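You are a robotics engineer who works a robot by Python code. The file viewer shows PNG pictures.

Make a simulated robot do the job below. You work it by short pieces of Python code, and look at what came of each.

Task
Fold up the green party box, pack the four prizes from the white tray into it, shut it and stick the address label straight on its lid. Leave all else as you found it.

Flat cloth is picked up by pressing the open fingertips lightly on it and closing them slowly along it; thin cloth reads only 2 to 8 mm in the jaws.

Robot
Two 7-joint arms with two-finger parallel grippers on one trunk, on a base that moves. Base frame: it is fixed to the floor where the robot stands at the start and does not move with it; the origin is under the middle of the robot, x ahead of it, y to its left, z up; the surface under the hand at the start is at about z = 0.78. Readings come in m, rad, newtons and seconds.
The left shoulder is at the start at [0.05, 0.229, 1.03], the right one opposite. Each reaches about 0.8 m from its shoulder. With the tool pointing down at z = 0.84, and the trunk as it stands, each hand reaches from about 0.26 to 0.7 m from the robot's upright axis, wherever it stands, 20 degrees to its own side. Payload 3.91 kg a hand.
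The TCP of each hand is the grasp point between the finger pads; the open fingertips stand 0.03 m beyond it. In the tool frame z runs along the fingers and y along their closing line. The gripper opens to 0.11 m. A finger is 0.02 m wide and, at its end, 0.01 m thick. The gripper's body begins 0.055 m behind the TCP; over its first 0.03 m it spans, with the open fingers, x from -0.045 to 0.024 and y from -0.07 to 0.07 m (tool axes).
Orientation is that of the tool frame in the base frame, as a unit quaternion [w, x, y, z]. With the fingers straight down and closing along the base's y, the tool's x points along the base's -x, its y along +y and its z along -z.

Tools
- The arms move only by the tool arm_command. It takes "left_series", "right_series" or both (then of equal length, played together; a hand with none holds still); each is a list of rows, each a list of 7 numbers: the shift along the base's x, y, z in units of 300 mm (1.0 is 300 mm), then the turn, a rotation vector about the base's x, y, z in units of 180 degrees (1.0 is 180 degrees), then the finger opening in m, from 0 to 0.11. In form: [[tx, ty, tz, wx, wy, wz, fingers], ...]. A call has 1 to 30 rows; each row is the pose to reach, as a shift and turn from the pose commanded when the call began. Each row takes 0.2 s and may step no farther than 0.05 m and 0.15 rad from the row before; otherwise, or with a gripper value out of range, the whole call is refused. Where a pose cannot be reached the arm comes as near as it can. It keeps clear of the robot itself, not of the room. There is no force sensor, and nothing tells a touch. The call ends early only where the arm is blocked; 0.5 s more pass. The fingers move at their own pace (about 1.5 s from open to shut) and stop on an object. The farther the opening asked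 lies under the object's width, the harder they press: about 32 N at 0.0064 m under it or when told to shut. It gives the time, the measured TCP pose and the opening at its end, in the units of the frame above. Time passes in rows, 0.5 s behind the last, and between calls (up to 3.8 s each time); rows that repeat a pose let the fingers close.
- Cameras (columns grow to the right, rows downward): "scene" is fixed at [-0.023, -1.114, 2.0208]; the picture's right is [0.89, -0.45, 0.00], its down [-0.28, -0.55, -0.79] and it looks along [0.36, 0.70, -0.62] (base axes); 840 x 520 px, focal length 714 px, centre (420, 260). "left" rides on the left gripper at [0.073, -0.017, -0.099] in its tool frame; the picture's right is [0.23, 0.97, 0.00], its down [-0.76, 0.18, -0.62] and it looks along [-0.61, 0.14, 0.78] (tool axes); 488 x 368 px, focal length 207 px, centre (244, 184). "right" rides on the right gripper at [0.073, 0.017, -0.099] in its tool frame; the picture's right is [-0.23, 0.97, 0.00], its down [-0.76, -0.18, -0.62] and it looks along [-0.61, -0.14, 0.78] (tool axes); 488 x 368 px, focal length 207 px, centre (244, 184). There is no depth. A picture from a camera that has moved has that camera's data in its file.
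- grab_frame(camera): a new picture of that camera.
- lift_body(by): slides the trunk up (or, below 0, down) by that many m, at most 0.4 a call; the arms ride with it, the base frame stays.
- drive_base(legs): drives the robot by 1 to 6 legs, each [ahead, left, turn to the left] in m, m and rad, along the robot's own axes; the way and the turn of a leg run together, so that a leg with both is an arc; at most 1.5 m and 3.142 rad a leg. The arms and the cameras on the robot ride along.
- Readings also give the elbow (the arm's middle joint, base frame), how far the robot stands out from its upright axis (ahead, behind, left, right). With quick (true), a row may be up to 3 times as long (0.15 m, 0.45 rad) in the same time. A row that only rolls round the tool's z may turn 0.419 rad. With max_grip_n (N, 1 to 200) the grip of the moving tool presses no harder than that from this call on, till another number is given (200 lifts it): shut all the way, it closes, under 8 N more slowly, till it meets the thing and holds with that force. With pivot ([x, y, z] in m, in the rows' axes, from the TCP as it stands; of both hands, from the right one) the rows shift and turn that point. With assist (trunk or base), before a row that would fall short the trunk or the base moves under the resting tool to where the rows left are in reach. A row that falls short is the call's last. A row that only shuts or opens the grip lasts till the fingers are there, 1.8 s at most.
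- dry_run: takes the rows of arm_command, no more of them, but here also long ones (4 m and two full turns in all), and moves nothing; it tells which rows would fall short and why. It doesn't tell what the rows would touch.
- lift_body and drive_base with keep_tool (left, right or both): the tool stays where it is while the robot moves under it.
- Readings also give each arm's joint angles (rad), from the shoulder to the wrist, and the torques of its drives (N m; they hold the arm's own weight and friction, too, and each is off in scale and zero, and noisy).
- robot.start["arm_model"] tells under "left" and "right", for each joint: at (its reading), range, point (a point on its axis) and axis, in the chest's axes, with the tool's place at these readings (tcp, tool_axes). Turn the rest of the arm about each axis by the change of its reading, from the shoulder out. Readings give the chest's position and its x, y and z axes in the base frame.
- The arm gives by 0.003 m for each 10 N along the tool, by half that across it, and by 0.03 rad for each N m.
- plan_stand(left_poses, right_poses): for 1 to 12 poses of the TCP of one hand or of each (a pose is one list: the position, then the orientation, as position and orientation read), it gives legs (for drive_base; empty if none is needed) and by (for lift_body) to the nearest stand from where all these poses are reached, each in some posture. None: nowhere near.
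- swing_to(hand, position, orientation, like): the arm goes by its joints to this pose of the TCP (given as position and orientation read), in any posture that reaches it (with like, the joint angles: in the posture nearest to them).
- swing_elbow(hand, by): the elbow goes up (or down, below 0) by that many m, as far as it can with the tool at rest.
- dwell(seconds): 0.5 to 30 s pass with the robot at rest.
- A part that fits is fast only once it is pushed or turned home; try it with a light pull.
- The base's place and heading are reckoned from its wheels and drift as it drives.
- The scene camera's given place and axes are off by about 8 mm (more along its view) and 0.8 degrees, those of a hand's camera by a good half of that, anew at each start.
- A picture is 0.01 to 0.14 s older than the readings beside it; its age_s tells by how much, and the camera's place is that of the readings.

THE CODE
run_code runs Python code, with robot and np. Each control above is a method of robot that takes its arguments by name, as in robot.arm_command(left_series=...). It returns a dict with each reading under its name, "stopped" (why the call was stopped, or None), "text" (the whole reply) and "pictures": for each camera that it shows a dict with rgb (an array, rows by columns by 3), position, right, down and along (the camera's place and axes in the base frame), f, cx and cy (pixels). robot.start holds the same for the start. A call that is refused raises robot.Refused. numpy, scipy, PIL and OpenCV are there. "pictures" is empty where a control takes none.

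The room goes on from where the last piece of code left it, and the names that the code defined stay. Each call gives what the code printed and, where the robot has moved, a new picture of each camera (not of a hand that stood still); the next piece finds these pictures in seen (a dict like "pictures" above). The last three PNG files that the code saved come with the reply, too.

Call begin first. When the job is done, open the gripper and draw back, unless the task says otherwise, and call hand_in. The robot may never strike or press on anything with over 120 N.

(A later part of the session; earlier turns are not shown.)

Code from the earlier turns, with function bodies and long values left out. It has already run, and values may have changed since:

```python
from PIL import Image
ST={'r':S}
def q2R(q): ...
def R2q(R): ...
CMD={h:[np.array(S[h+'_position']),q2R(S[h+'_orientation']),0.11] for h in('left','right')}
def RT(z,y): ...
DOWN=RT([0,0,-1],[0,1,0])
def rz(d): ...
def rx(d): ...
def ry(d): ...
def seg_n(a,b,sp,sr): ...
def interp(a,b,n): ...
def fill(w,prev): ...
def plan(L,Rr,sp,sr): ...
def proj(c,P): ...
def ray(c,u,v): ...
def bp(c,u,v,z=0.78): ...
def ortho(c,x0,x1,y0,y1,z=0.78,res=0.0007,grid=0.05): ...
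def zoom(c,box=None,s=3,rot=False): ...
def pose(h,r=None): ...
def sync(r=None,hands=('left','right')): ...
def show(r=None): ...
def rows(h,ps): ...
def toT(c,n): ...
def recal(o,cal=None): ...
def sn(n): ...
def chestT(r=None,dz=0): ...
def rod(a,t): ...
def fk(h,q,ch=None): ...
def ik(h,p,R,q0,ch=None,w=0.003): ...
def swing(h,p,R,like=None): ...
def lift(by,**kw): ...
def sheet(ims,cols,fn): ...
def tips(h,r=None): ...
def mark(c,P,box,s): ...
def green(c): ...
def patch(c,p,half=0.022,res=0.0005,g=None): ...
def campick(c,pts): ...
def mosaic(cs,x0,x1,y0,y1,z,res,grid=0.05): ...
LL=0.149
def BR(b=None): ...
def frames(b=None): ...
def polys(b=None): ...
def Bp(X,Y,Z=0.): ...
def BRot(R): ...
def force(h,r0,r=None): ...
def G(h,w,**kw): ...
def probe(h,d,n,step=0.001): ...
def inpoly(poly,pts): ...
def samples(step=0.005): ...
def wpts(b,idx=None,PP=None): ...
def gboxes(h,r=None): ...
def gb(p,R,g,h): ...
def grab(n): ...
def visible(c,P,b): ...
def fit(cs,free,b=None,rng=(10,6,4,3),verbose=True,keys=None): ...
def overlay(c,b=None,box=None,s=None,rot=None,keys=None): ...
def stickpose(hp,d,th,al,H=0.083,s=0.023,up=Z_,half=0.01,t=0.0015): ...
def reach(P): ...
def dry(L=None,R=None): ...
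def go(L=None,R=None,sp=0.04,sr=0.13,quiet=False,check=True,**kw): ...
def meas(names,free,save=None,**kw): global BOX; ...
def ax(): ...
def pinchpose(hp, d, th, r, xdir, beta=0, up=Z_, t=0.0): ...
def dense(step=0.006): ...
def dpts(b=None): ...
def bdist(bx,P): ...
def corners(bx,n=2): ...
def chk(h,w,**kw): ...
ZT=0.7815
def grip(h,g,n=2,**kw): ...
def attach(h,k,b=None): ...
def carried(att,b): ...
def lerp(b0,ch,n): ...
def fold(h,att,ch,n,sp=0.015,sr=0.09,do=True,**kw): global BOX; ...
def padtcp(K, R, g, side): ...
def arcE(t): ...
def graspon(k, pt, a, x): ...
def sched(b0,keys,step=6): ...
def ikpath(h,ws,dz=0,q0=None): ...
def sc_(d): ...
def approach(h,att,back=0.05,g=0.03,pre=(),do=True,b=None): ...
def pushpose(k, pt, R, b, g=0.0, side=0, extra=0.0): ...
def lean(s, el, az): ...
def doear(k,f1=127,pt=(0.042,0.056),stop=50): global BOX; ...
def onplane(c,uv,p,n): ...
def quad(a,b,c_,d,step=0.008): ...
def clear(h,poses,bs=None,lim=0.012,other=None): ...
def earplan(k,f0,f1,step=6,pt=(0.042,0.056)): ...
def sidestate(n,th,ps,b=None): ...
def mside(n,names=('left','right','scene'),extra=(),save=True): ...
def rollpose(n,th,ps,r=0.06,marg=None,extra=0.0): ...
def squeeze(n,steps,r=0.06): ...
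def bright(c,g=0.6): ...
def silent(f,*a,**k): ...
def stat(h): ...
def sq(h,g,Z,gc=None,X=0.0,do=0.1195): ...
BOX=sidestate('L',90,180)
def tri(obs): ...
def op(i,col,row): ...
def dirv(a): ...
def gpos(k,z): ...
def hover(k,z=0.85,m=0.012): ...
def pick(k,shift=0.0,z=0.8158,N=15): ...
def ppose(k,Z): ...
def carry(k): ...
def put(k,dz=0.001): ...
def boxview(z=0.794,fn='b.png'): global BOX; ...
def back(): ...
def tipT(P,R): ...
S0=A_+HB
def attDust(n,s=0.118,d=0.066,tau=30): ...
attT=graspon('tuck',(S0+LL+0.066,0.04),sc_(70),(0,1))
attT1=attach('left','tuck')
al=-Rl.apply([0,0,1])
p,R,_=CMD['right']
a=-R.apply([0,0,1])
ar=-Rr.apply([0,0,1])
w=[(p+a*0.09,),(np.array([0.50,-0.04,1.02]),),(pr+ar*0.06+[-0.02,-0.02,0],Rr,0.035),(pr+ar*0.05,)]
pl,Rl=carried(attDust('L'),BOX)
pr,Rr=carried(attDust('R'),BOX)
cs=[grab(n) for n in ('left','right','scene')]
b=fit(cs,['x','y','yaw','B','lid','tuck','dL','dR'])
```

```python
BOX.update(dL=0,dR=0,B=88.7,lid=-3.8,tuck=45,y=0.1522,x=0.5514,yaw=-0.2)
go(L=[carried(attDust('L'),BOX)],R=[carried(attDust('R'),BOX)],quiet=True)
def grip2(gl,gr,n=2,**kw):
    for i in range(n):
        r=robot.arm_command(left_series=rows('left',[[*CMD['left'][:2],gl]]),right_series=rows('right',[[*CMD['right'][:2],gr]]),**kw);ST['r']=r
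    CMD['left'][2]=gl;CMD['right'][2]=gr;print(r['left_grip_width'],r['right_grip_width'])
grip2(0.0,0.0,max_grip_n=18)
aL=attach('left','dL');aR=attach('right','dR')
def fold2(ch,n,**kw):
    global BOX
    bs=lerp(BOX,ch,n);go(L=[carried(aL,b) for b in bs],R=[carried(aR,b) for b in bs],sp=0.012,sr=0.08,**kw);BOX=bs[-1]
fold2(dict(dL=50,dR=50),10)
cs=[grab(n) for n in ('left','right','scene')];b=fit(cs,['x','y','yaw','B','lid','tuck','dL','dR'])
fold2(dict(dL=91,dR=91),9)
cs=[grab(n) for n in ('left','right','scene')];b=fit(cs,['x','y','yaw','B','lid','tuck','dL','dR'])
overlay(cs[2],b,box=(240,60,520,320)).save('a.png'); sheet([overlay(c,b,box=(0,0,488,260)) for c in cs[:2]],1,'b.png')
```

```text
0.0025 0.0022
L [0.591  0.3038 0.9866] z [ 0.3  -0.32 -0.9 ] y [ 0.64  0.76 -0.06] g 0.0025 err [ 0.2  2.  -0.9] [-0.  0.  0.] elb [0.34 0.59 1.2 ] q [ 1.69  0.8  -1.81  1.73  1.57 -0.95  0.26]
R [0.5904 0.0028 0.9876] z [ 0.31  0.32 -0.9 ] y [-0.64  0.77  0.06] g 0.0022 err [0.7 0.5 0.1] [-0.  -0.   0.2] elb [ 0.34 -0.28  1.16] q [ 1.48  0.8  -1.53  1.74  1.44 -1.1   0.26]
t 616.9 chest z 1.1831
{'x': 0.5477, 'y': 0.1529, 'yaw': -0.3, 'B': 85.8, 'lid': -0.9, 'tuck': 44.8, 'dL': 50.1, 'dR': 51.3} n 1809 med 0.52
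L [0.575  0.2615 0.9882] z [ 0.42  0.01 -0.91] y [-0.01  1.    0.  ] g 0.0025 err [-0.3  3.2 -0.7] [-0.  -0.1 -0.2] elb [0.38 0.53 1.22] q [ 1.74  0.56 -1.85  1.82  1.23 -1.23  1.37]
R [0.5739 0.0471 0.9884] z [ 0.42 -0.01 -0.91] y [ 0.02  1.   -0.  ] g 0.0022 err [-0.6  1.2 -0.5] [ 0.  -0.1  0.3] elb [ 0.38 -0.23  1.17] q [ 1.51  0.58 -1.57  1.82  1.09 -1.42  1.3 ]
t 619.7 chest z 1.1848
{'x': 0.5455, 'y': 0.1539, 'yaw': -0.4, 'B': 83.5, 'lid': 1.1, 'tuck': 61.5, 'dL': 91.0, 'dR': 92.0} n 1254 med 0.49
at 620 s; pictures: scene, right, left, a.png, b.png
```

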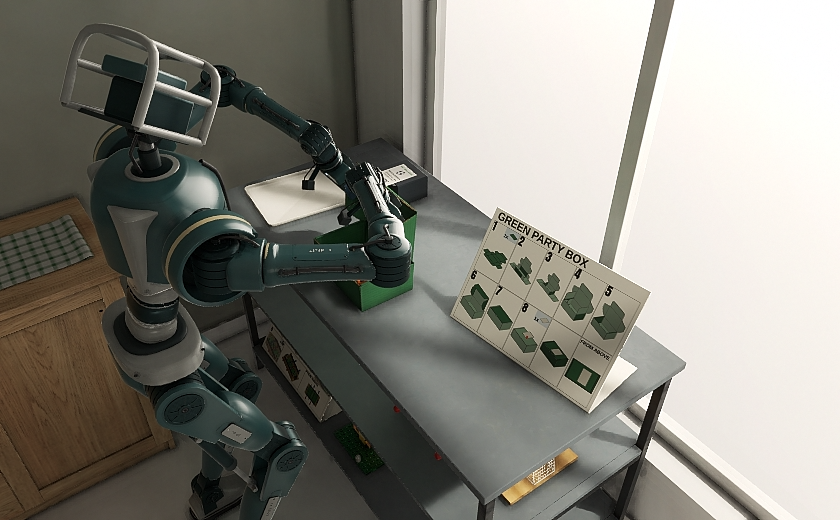

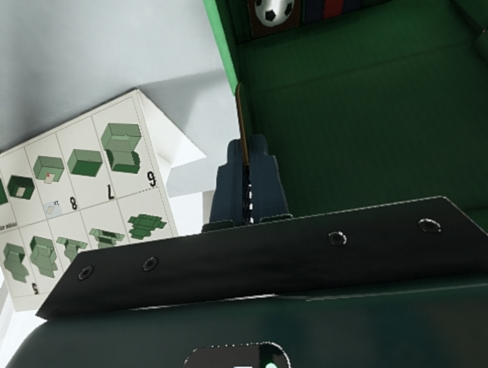

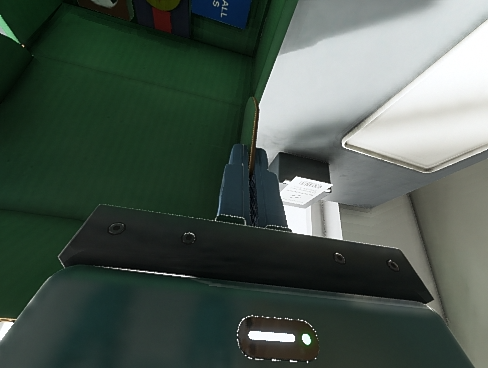

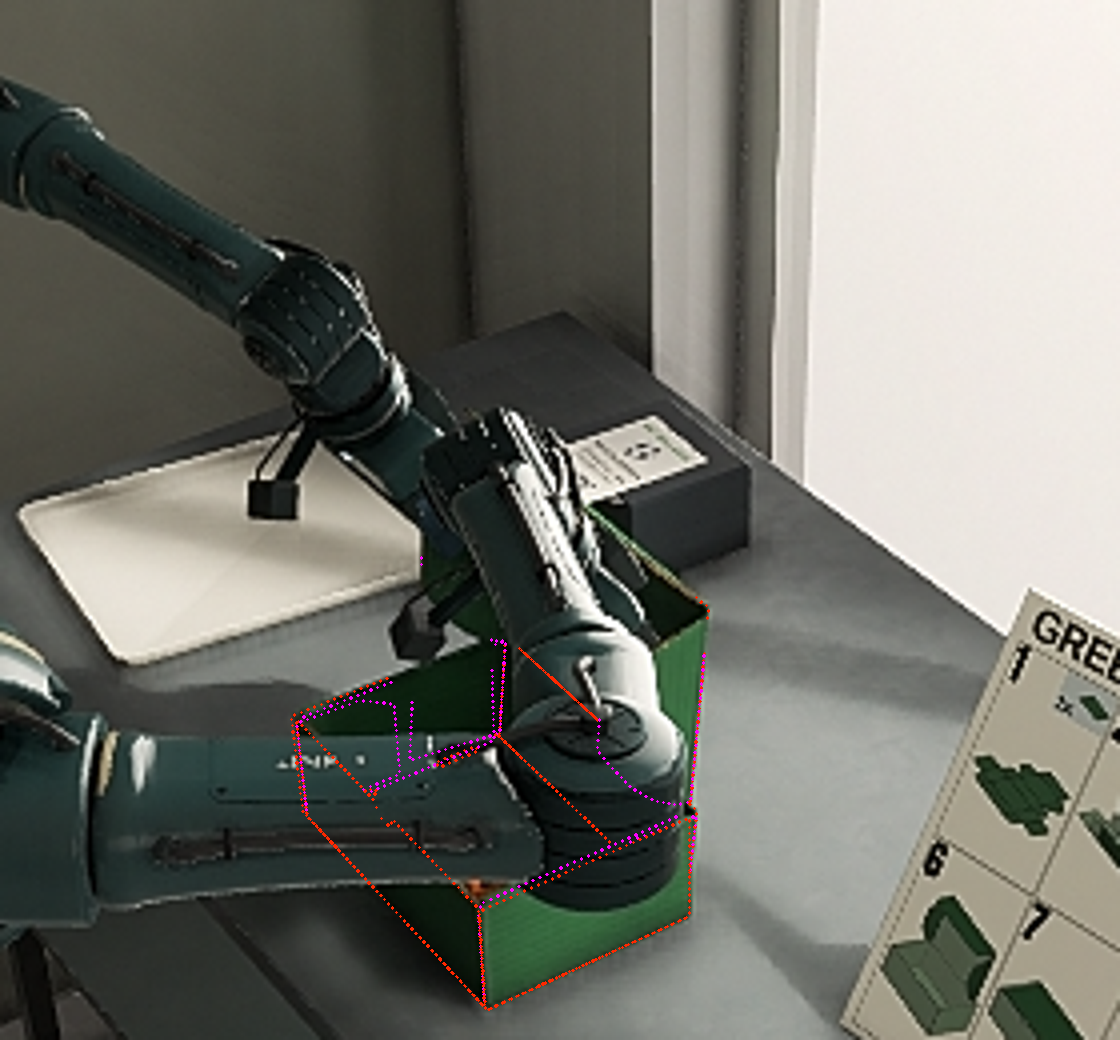

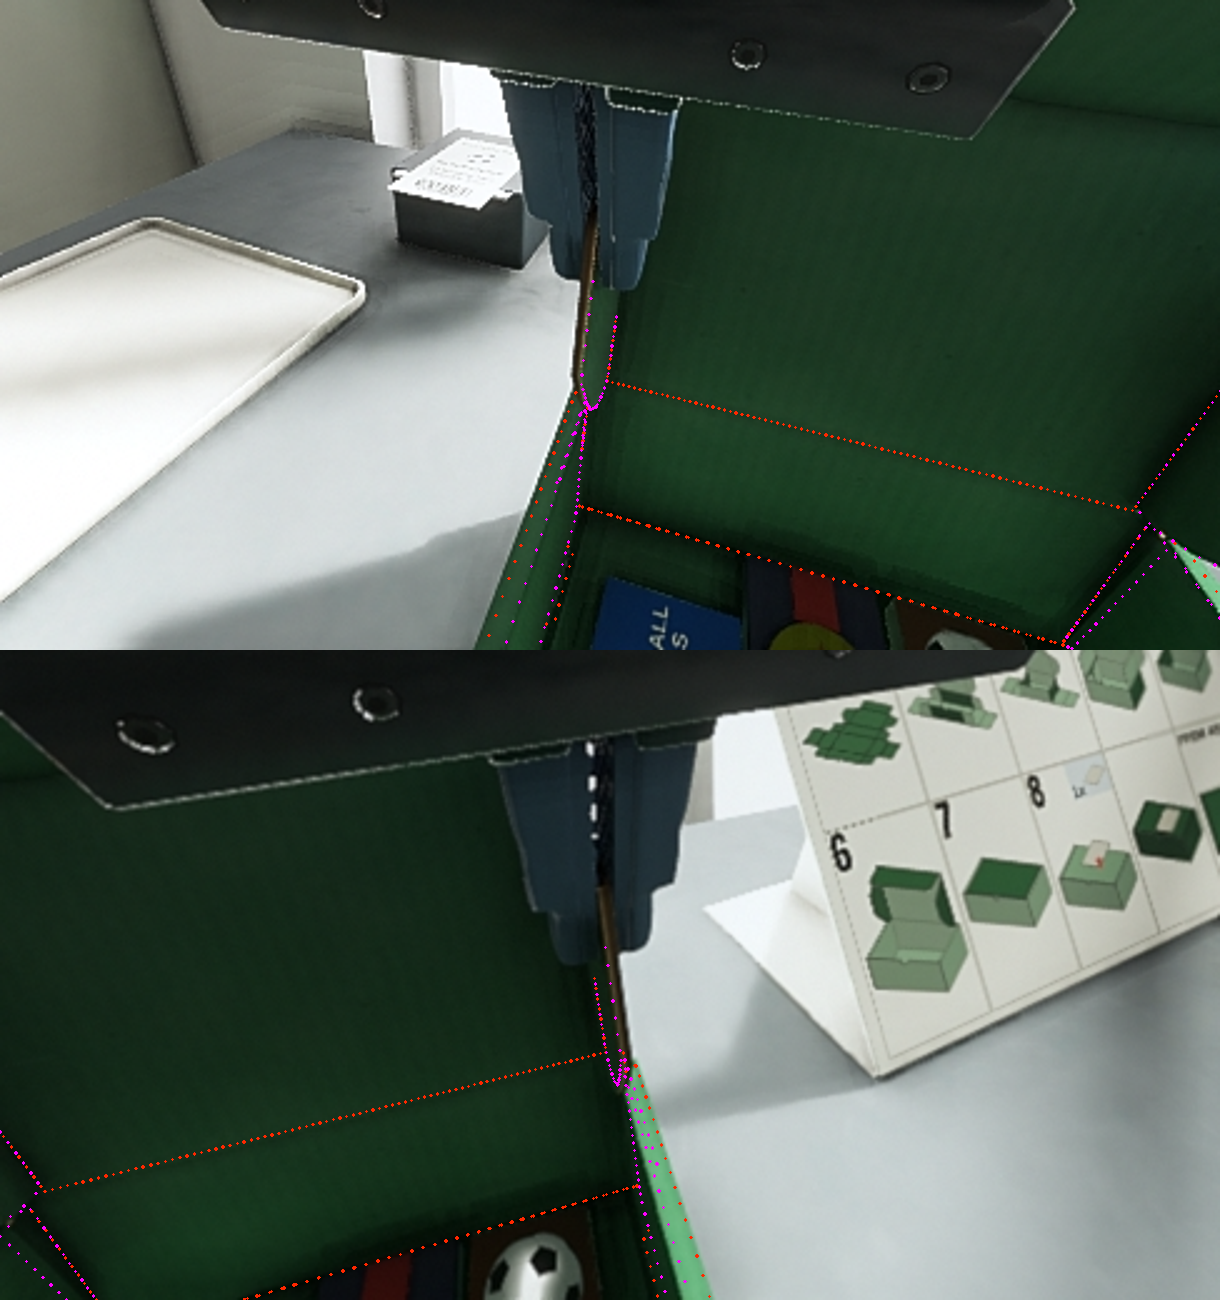

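```python
fold2(dict(dL=92,dR=92,z=ZT+0.0007,x=0.552),1,quiet=True)
fold2(dict(lid=30),9)
cs=[grab(n) for n in ('left','right','scene')];b=fit(cs,['x','y','yaw','B','lid','tuck','dL','dR'],b={**BOX,'z':ZT})
overlay(cs[2],b,box=(240,60,520,320)).save('a.png'); sheet([overlay(c,b,box=(0,0,488,260)) for c in cs[:2]],1,'b.png')
```

```text
L [0.5171 0.259  0.9384] z [ 0.85  0.01 -0.52] y [-0.03  1.   -0.02] g 0.0025 err [0.6 1.7 0.4] [-0. -0. -0.] elb [0.38 0.52 1.17] q [ 1.56  0.53 -2.13  2.2   0.21 -1.5   2.07]
R [0.5163 0.047  0.9382] z [ 0.85 -0.02 -0.52] y [0.03 1.   0.02] g 0.0022 err [ 0.5 -0.3  0.2] [0.  0.  0.2] elb [ 0.37 -0.24  1.12] q [ 1.33  0.61 -1.88  2.2   0.13 -1.55  1.85]
t 622.9 chest z 1.1852
{'x': 0.558, 'y': 0.1543, 'yaw': -0.7, 'B': 92.9, 'lid': 24.3, 'tuck': 48.1, 'dL': 93.7, 'dR': 92.2} n 960 med 0.48
at 623 s; pictures: scene, right, left, a.png, b.png
```

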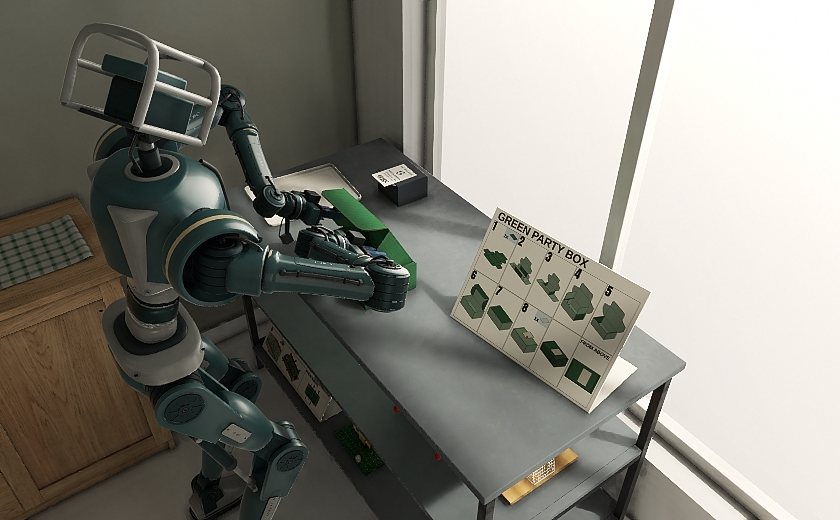

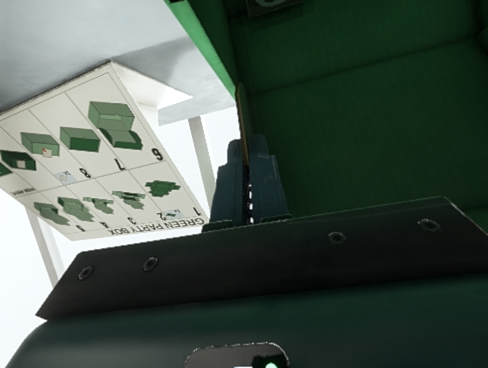

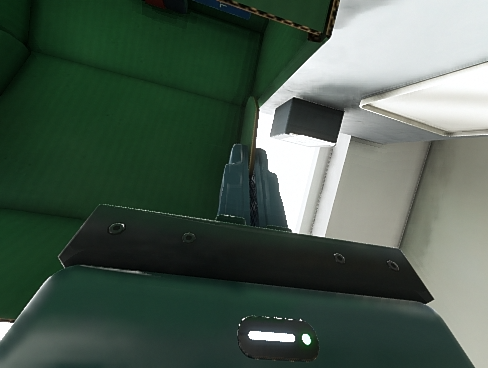

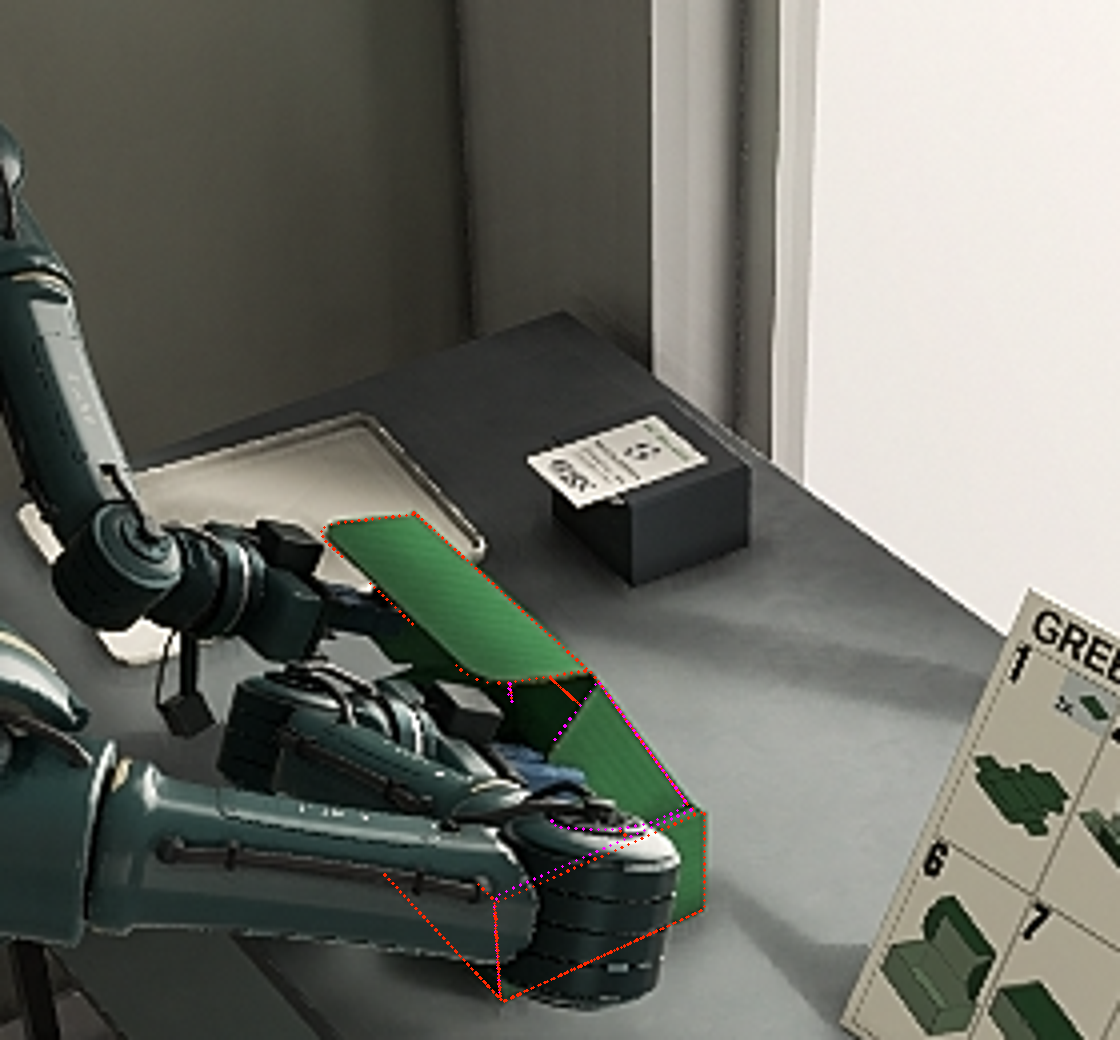

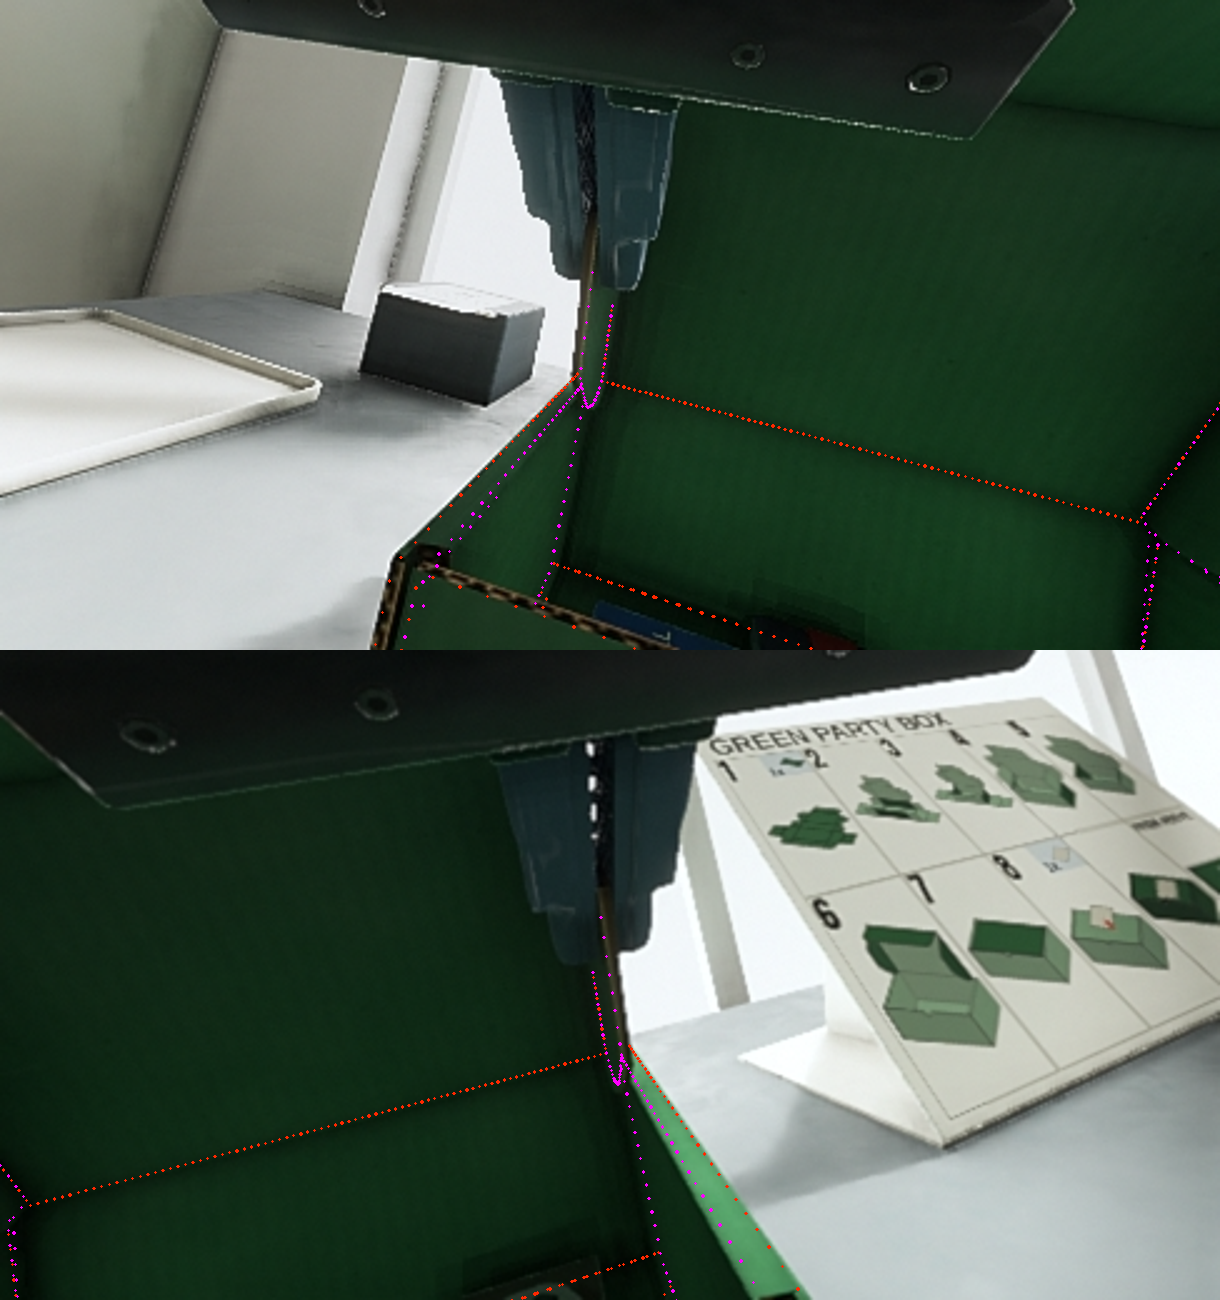

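```python
fold2(dict(lid=49.3),6)
cs=[grab(n) for n in ('left','right','scene')];b=fit(cs,['x','y','yaw','B','lid','tuck','dL','dR','F'],b={**b,'lid':b['lid']+19.3})
overlay(cs[2],b,box=(240,110,520,370)).save('a.png'); sheet([overlay(c,b,box=(0,0,488,260)) for c in cs[:2]],1,'b.png')
```

```text
L [0.501  0.2588 0.897 ] z [ 0.98  0.01 -0.21] y [-0.02  1.   -0.02] g 0.0025 err [1.8 1.4 0.9] [ 0.3 -0.  -0.2] elb [0.38 0.5  1.09] q [ 1.29  0.46 -2.24  2.07 -0.33 -1.74  2.17]
R [0.4991 0.0501 0.8971] z [ 0.98 -0.02 -0.21] y [0.02 1.   0.02] g 0.0022 err [0.5 2.7 1. ] [-0.2  0.4  0.1] elb [ 0.36 -0.21  1.07] q [ 1.17  0.52 -2.09  2.07 -0.41 -1.71  2.04]
t 624.5 chest z 1.1845
{'x': 0.5603, 'y': 0.1557, 'yaw': -0.5, 'B': 93.4, 'lid': 43.2, 'tuck': 48.8, 'dL': 93.8, 'dR': 90.9, 'F': 82.0} n 603 med 0.01
at 624 s; pictures: scene, right, left, a.png, b.png
```

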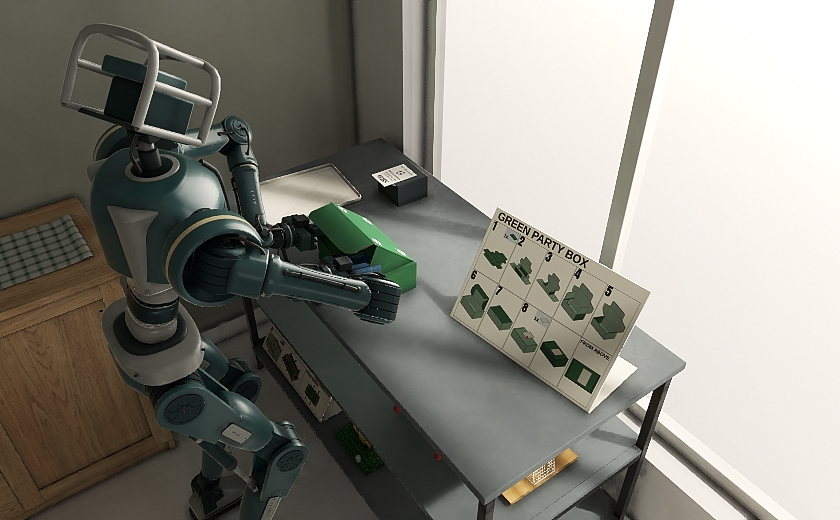

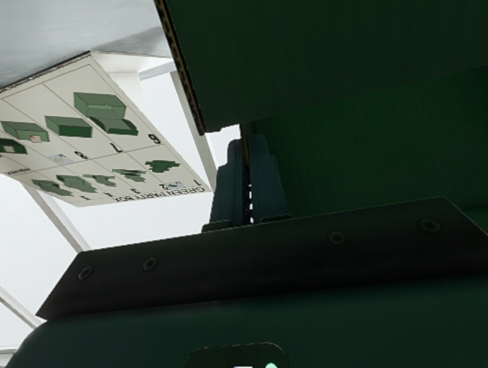

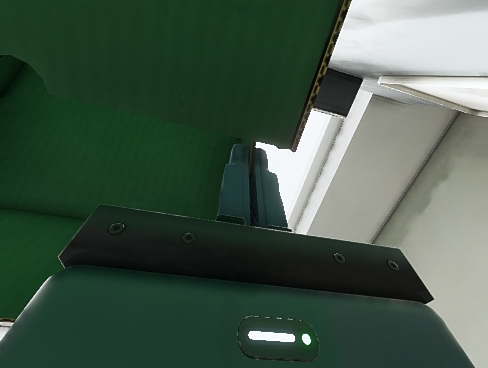

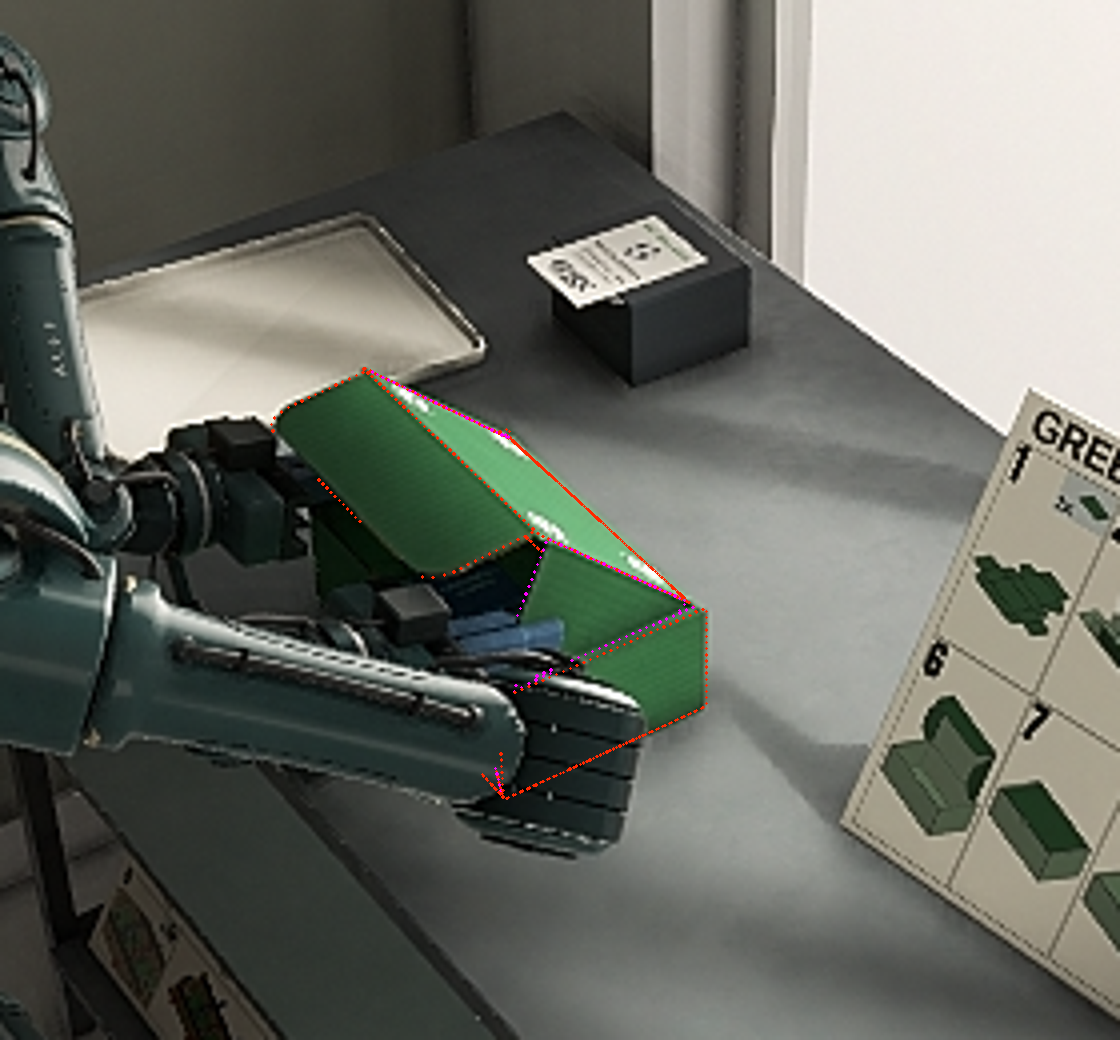

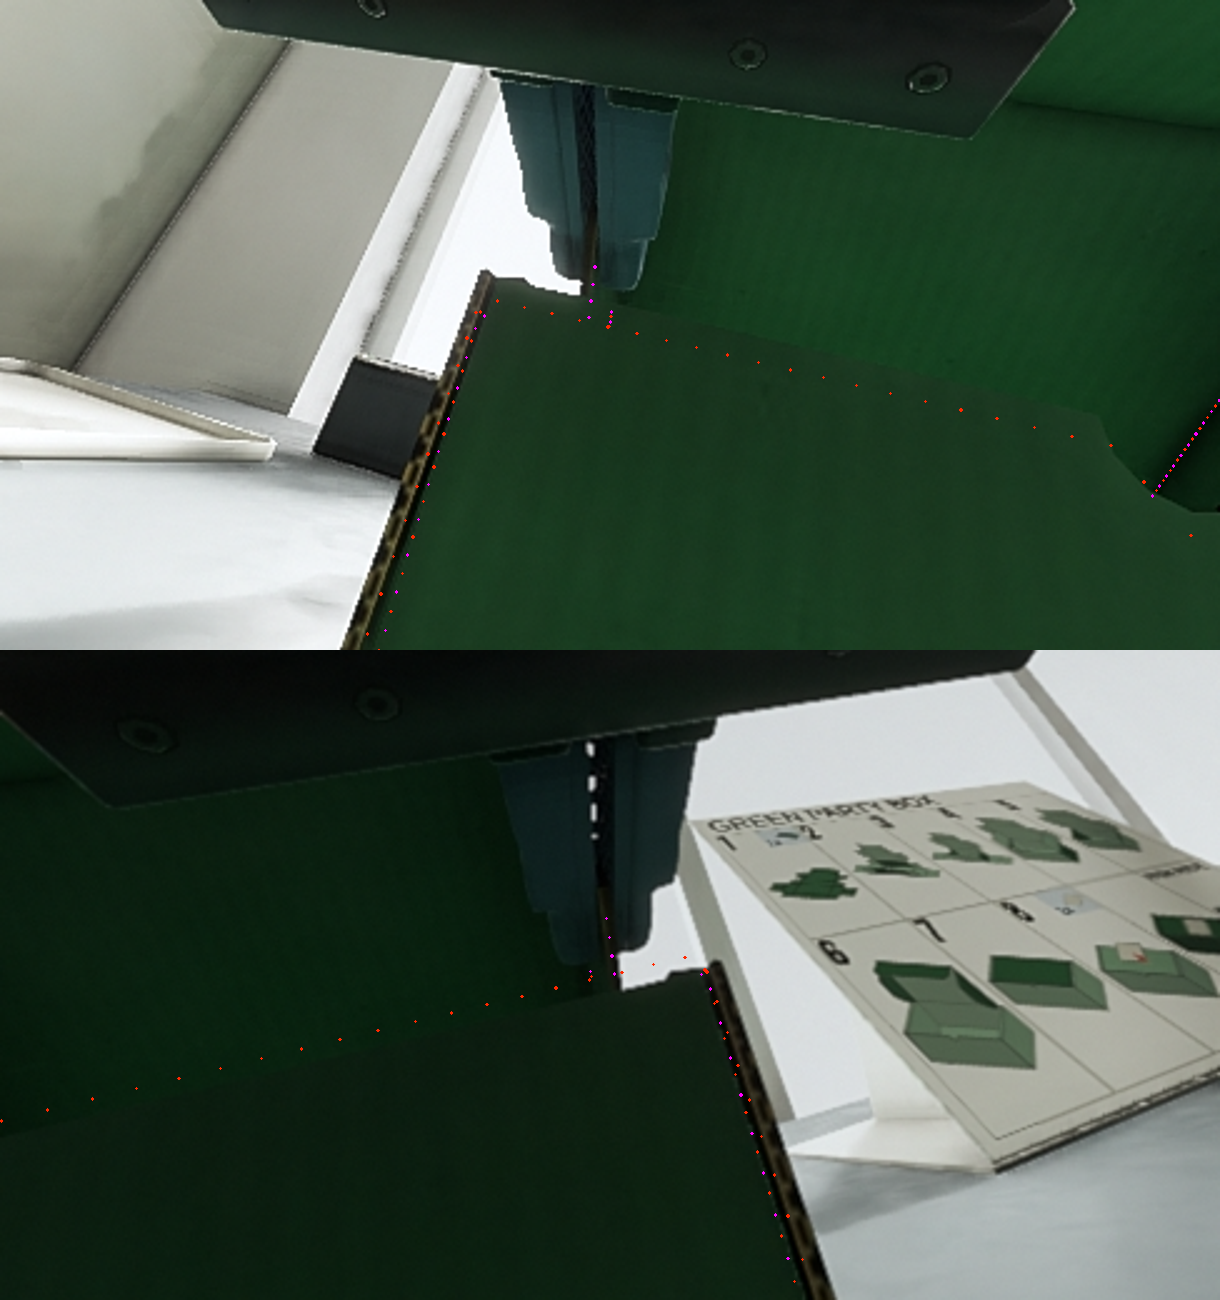

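```python
BOX={**b,'F':89,'dL':92,'dR':90,'z':ZT}
grip('right',0.012)
RA=BRot(rx(28)*DOWN)
def Apose(b,extra=0.0,s=0.115,Y=-0.02): return (pushpose('lid',(S0+s,Y),RA,b,0.0,0,extra),RA,0.0)
p,R,_=CMD['right'];a=-R.apply([0,0,1]);pa=Apose(BOX)[0]
w=[(p+a*0.045,),(p+a*0.045+[0.01,-0.10,0.0],),(Bp(-0.03,-0.19,0.22),RA,0.0),(pa+[0.0,-0.02,0.05],),(pa+[0.004,0,0.006],)]
print(chk('right',w))
```

```text
right grip 0.0123
clear: tip+/dR 4mm@1, rail/tuck 5mm@0, tip-/dR 7mm@0, fin+/dR 8mm@0, tip-/lid 8mm@50, fin-/dR 10mm@0, tip+/lid 12mm@50 of 51
ok
None
at 625 s; pictures: scene, right
```

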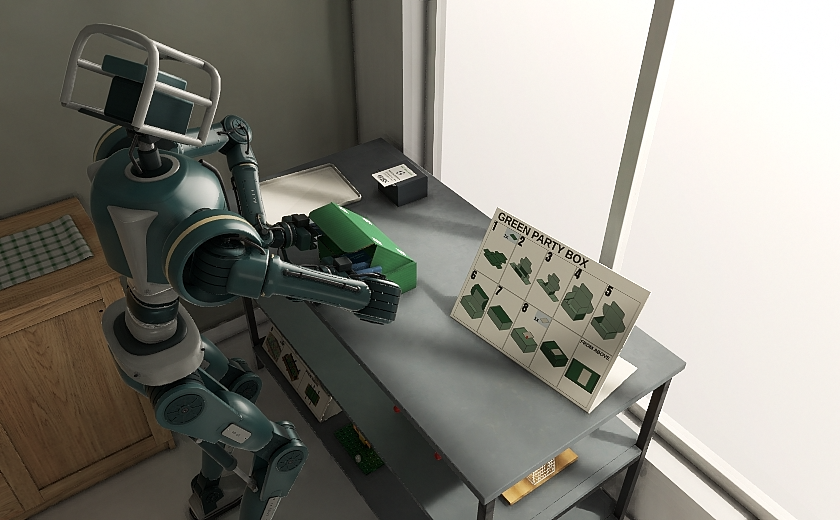

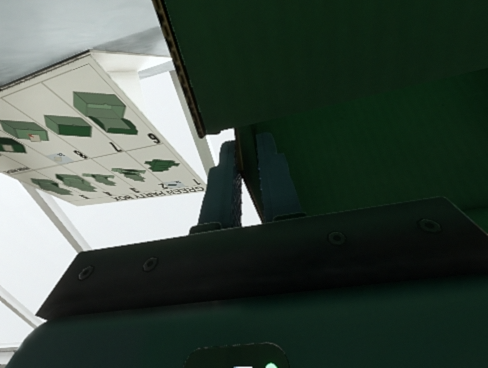

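```python
c1=grab('right');grip('right',0.026);c2=grab('right')
def br(im,g=0.5): return Image.fromarray(np.clip(255*(np.asarray(im)/255.)**g,0,255).astype(np.uint8))
sheet([br(zoom(c,(170,90,330,240),5,True)) for c in (c1,c2)],2,'b.png');stat('left')
```

```text
right grip 0.0261
0.0 0.0025 pos [-0.0602  0.1026  0.1157] err [1.8 1.5 1.1] other [ 0.7  0.1 -0. ]
at 626 s; pictures: scene, right, b.png
```

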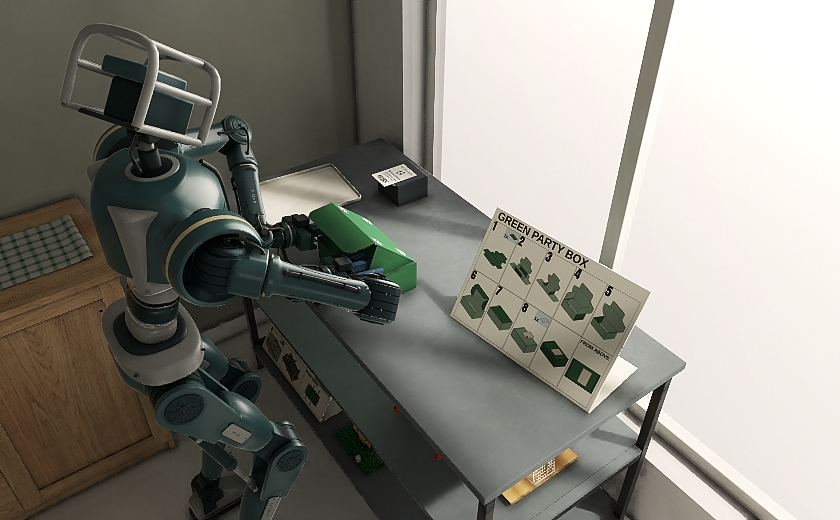

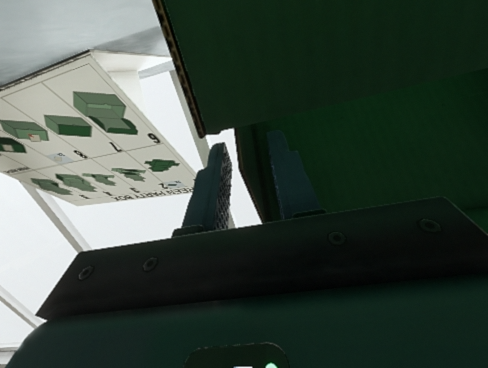

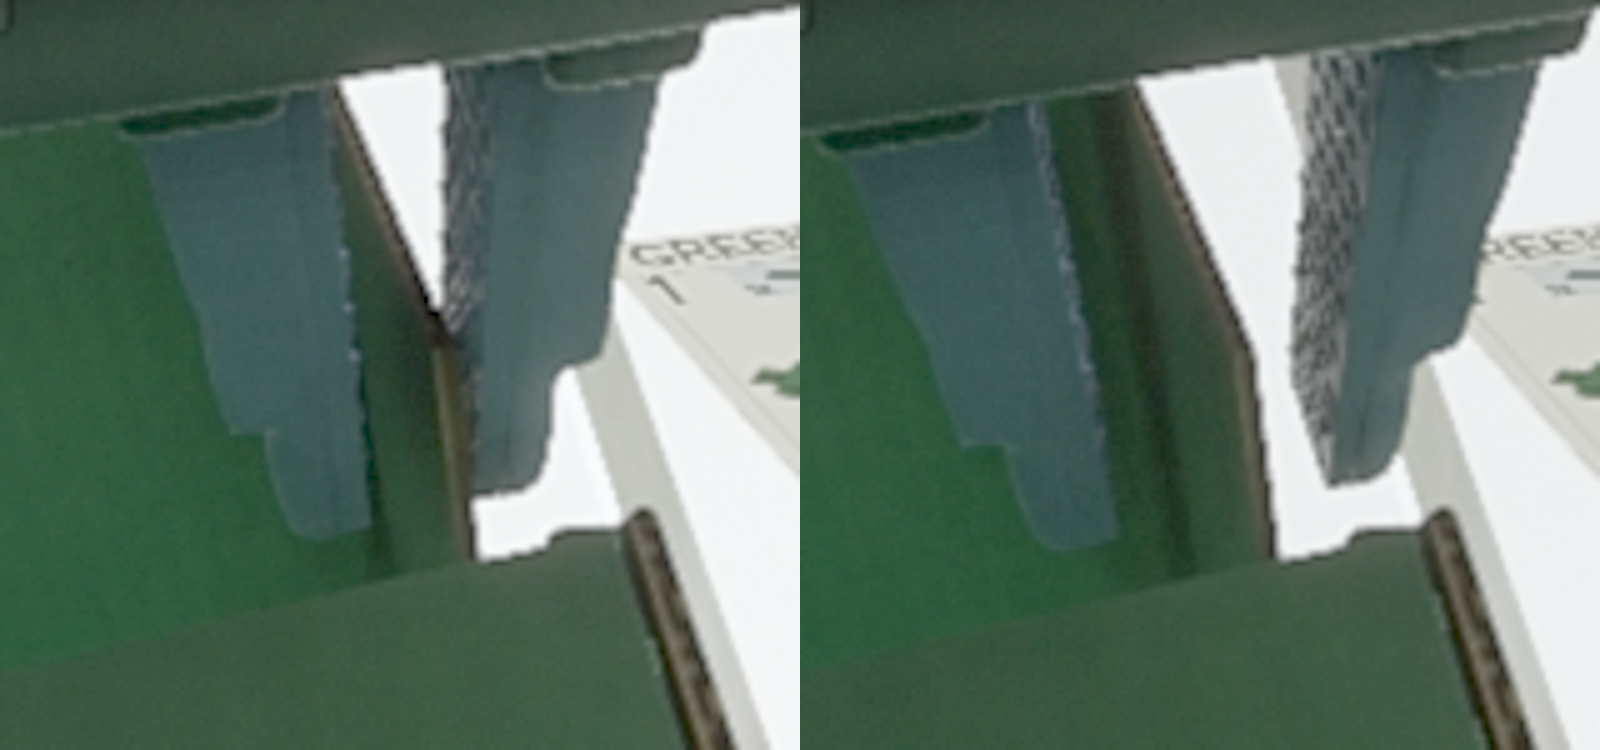

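```python
assert not chk('right',w)
G('right',w[:1],sp=0.012,quiet=True);G('right',w[1:3],sp=0.025,quiet=True)
c0=grab('right')
G('right',w[3:4],sp=0.025,quiet=True)
cs=[c0]+[grab(n) for n in ('right','scene')];b=fit(cs,['x','y','yaw','B','lid','tuck','dL','dR','F'])
overlay(cs[2],b,box=(240,110,520,370)).save('a.png'); sheet([overlay(c,b,box=(0,0,488,260)) for c in cs[:2]],1,'b.png')
```

```text
clear: rail/tuck 5mm@0, tip-/lid 8mm@50, tip+/dR 10mm@6, tip+/lid 12mm@50 of 51
ok
{'x': 0.5598, 'y': 0.1538, 'yaw': -0.7, 'B': 93.4, 'lid': 43.8, 'tuck': 46.9, 'dL': 92.0, 'dR': 88.2, 'F': 88.9} n 1478 med 0.49
at 633 s; pictures: scene, right, a.png, b.png
```

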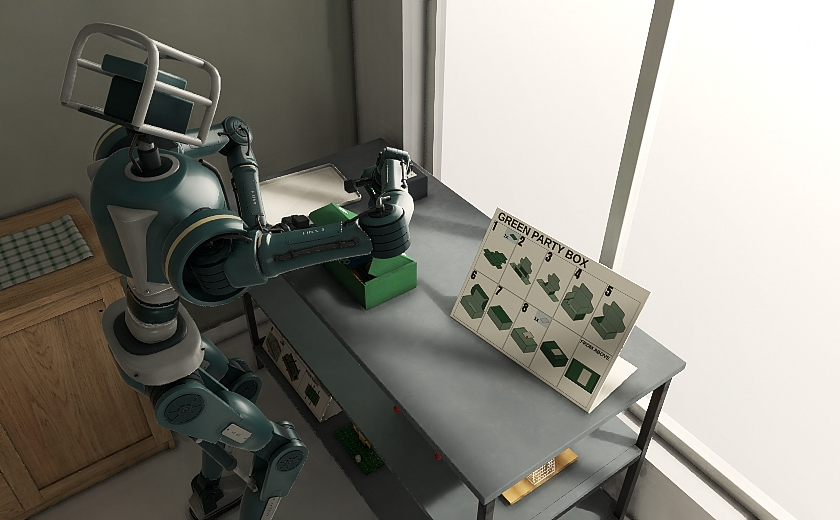

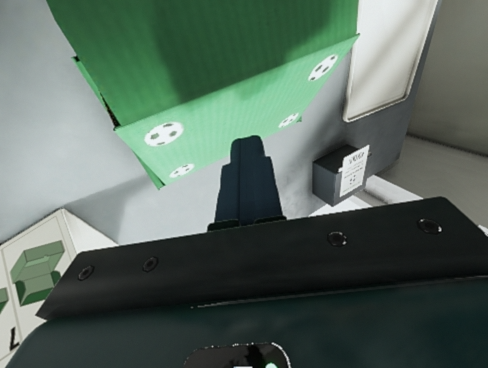

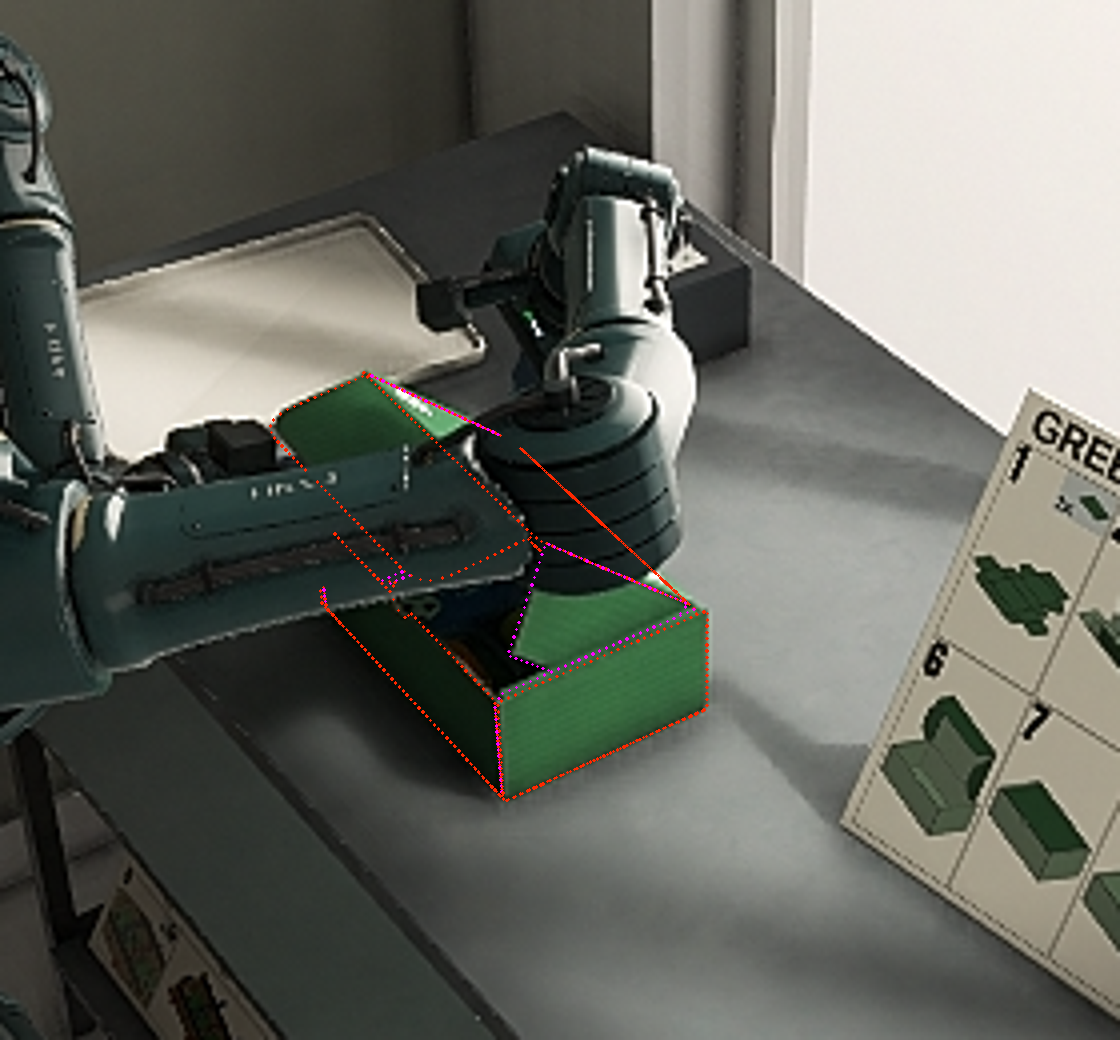

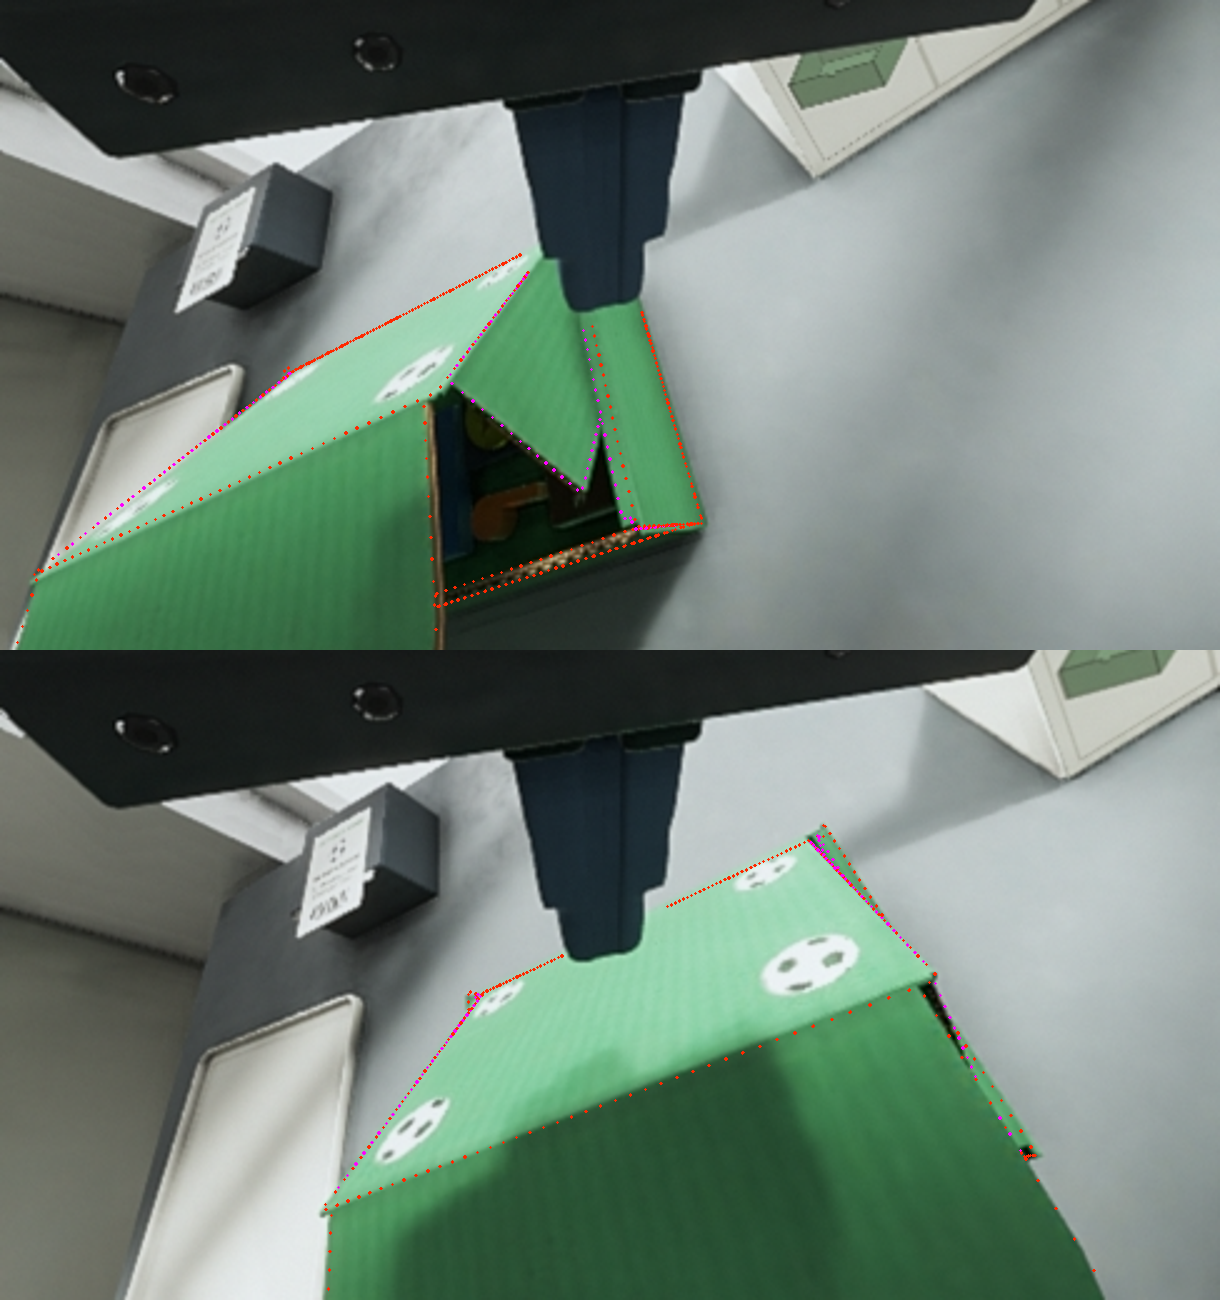

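```python
BOX=dict(b);RA=BRot(rx(28)*DOWN)
pa=Apose(BOX)[0]
G('right',[(pa+[0.004,0,0.006],RA)],sp=0.015,quiet=True);G('right',[Apose(BOX,0.0005)],sp=0.005,quiet=True);stat('right')
grip('left',0.026)
c1=grab('left')
RB=lean(1,45,45)
def Bpose(b,extra=0.0,r=0.048,Y=0.025): return (pushpose('tuck',(S0+LL+r,Y),RB,b,0.0,0,extra),RB,0.0)
p,R,_=CMD['left'];a=-R.apply([0,0,1]);pb=Bpose(BOX)[0]
wl=[(p+a*0.045,),(p+a*0.045+[0.01,0.11,0.0],),(Bp(-0.10,0.19,0.23),RB,0.0),(pb+[0.0,0.02,0.04],),(pb+[0,0,0.008],)]
print(chk('left',wl))
cs=[c1]+[grab(n) for n in ('right','scene')];b=fit(cs,['x','y','yaw','B','lid','tuck','dL','dR'])
sheet([br(overlay(c,b,box=(0,0,488,260)),0.7) for c in cs[:2]],1,'b.png')
```

```text
0.0 0.0 pos [-0.0056 -0.0332  0.1967] err [-0.5  0.9  0.1] other [-0.6  3.2 -0.6]
left grip 0.0265
clear: rail/tuck 5mm@0, tip+/tuck 9mm@49, tip-/dL 10mm@7, tip+/dL 11mm@0 of 50
ok
None
{'x': 0.5583, 'y': 0.1537, 'yaw': -0.4, 'B': 90.4, 'lid': 46.6, 'tuck': 44.7, 'dL': 89.8, 'dR': 88.0} n 871 med 0.1
at 635 s; pictures: scene, right, left, b.png
```

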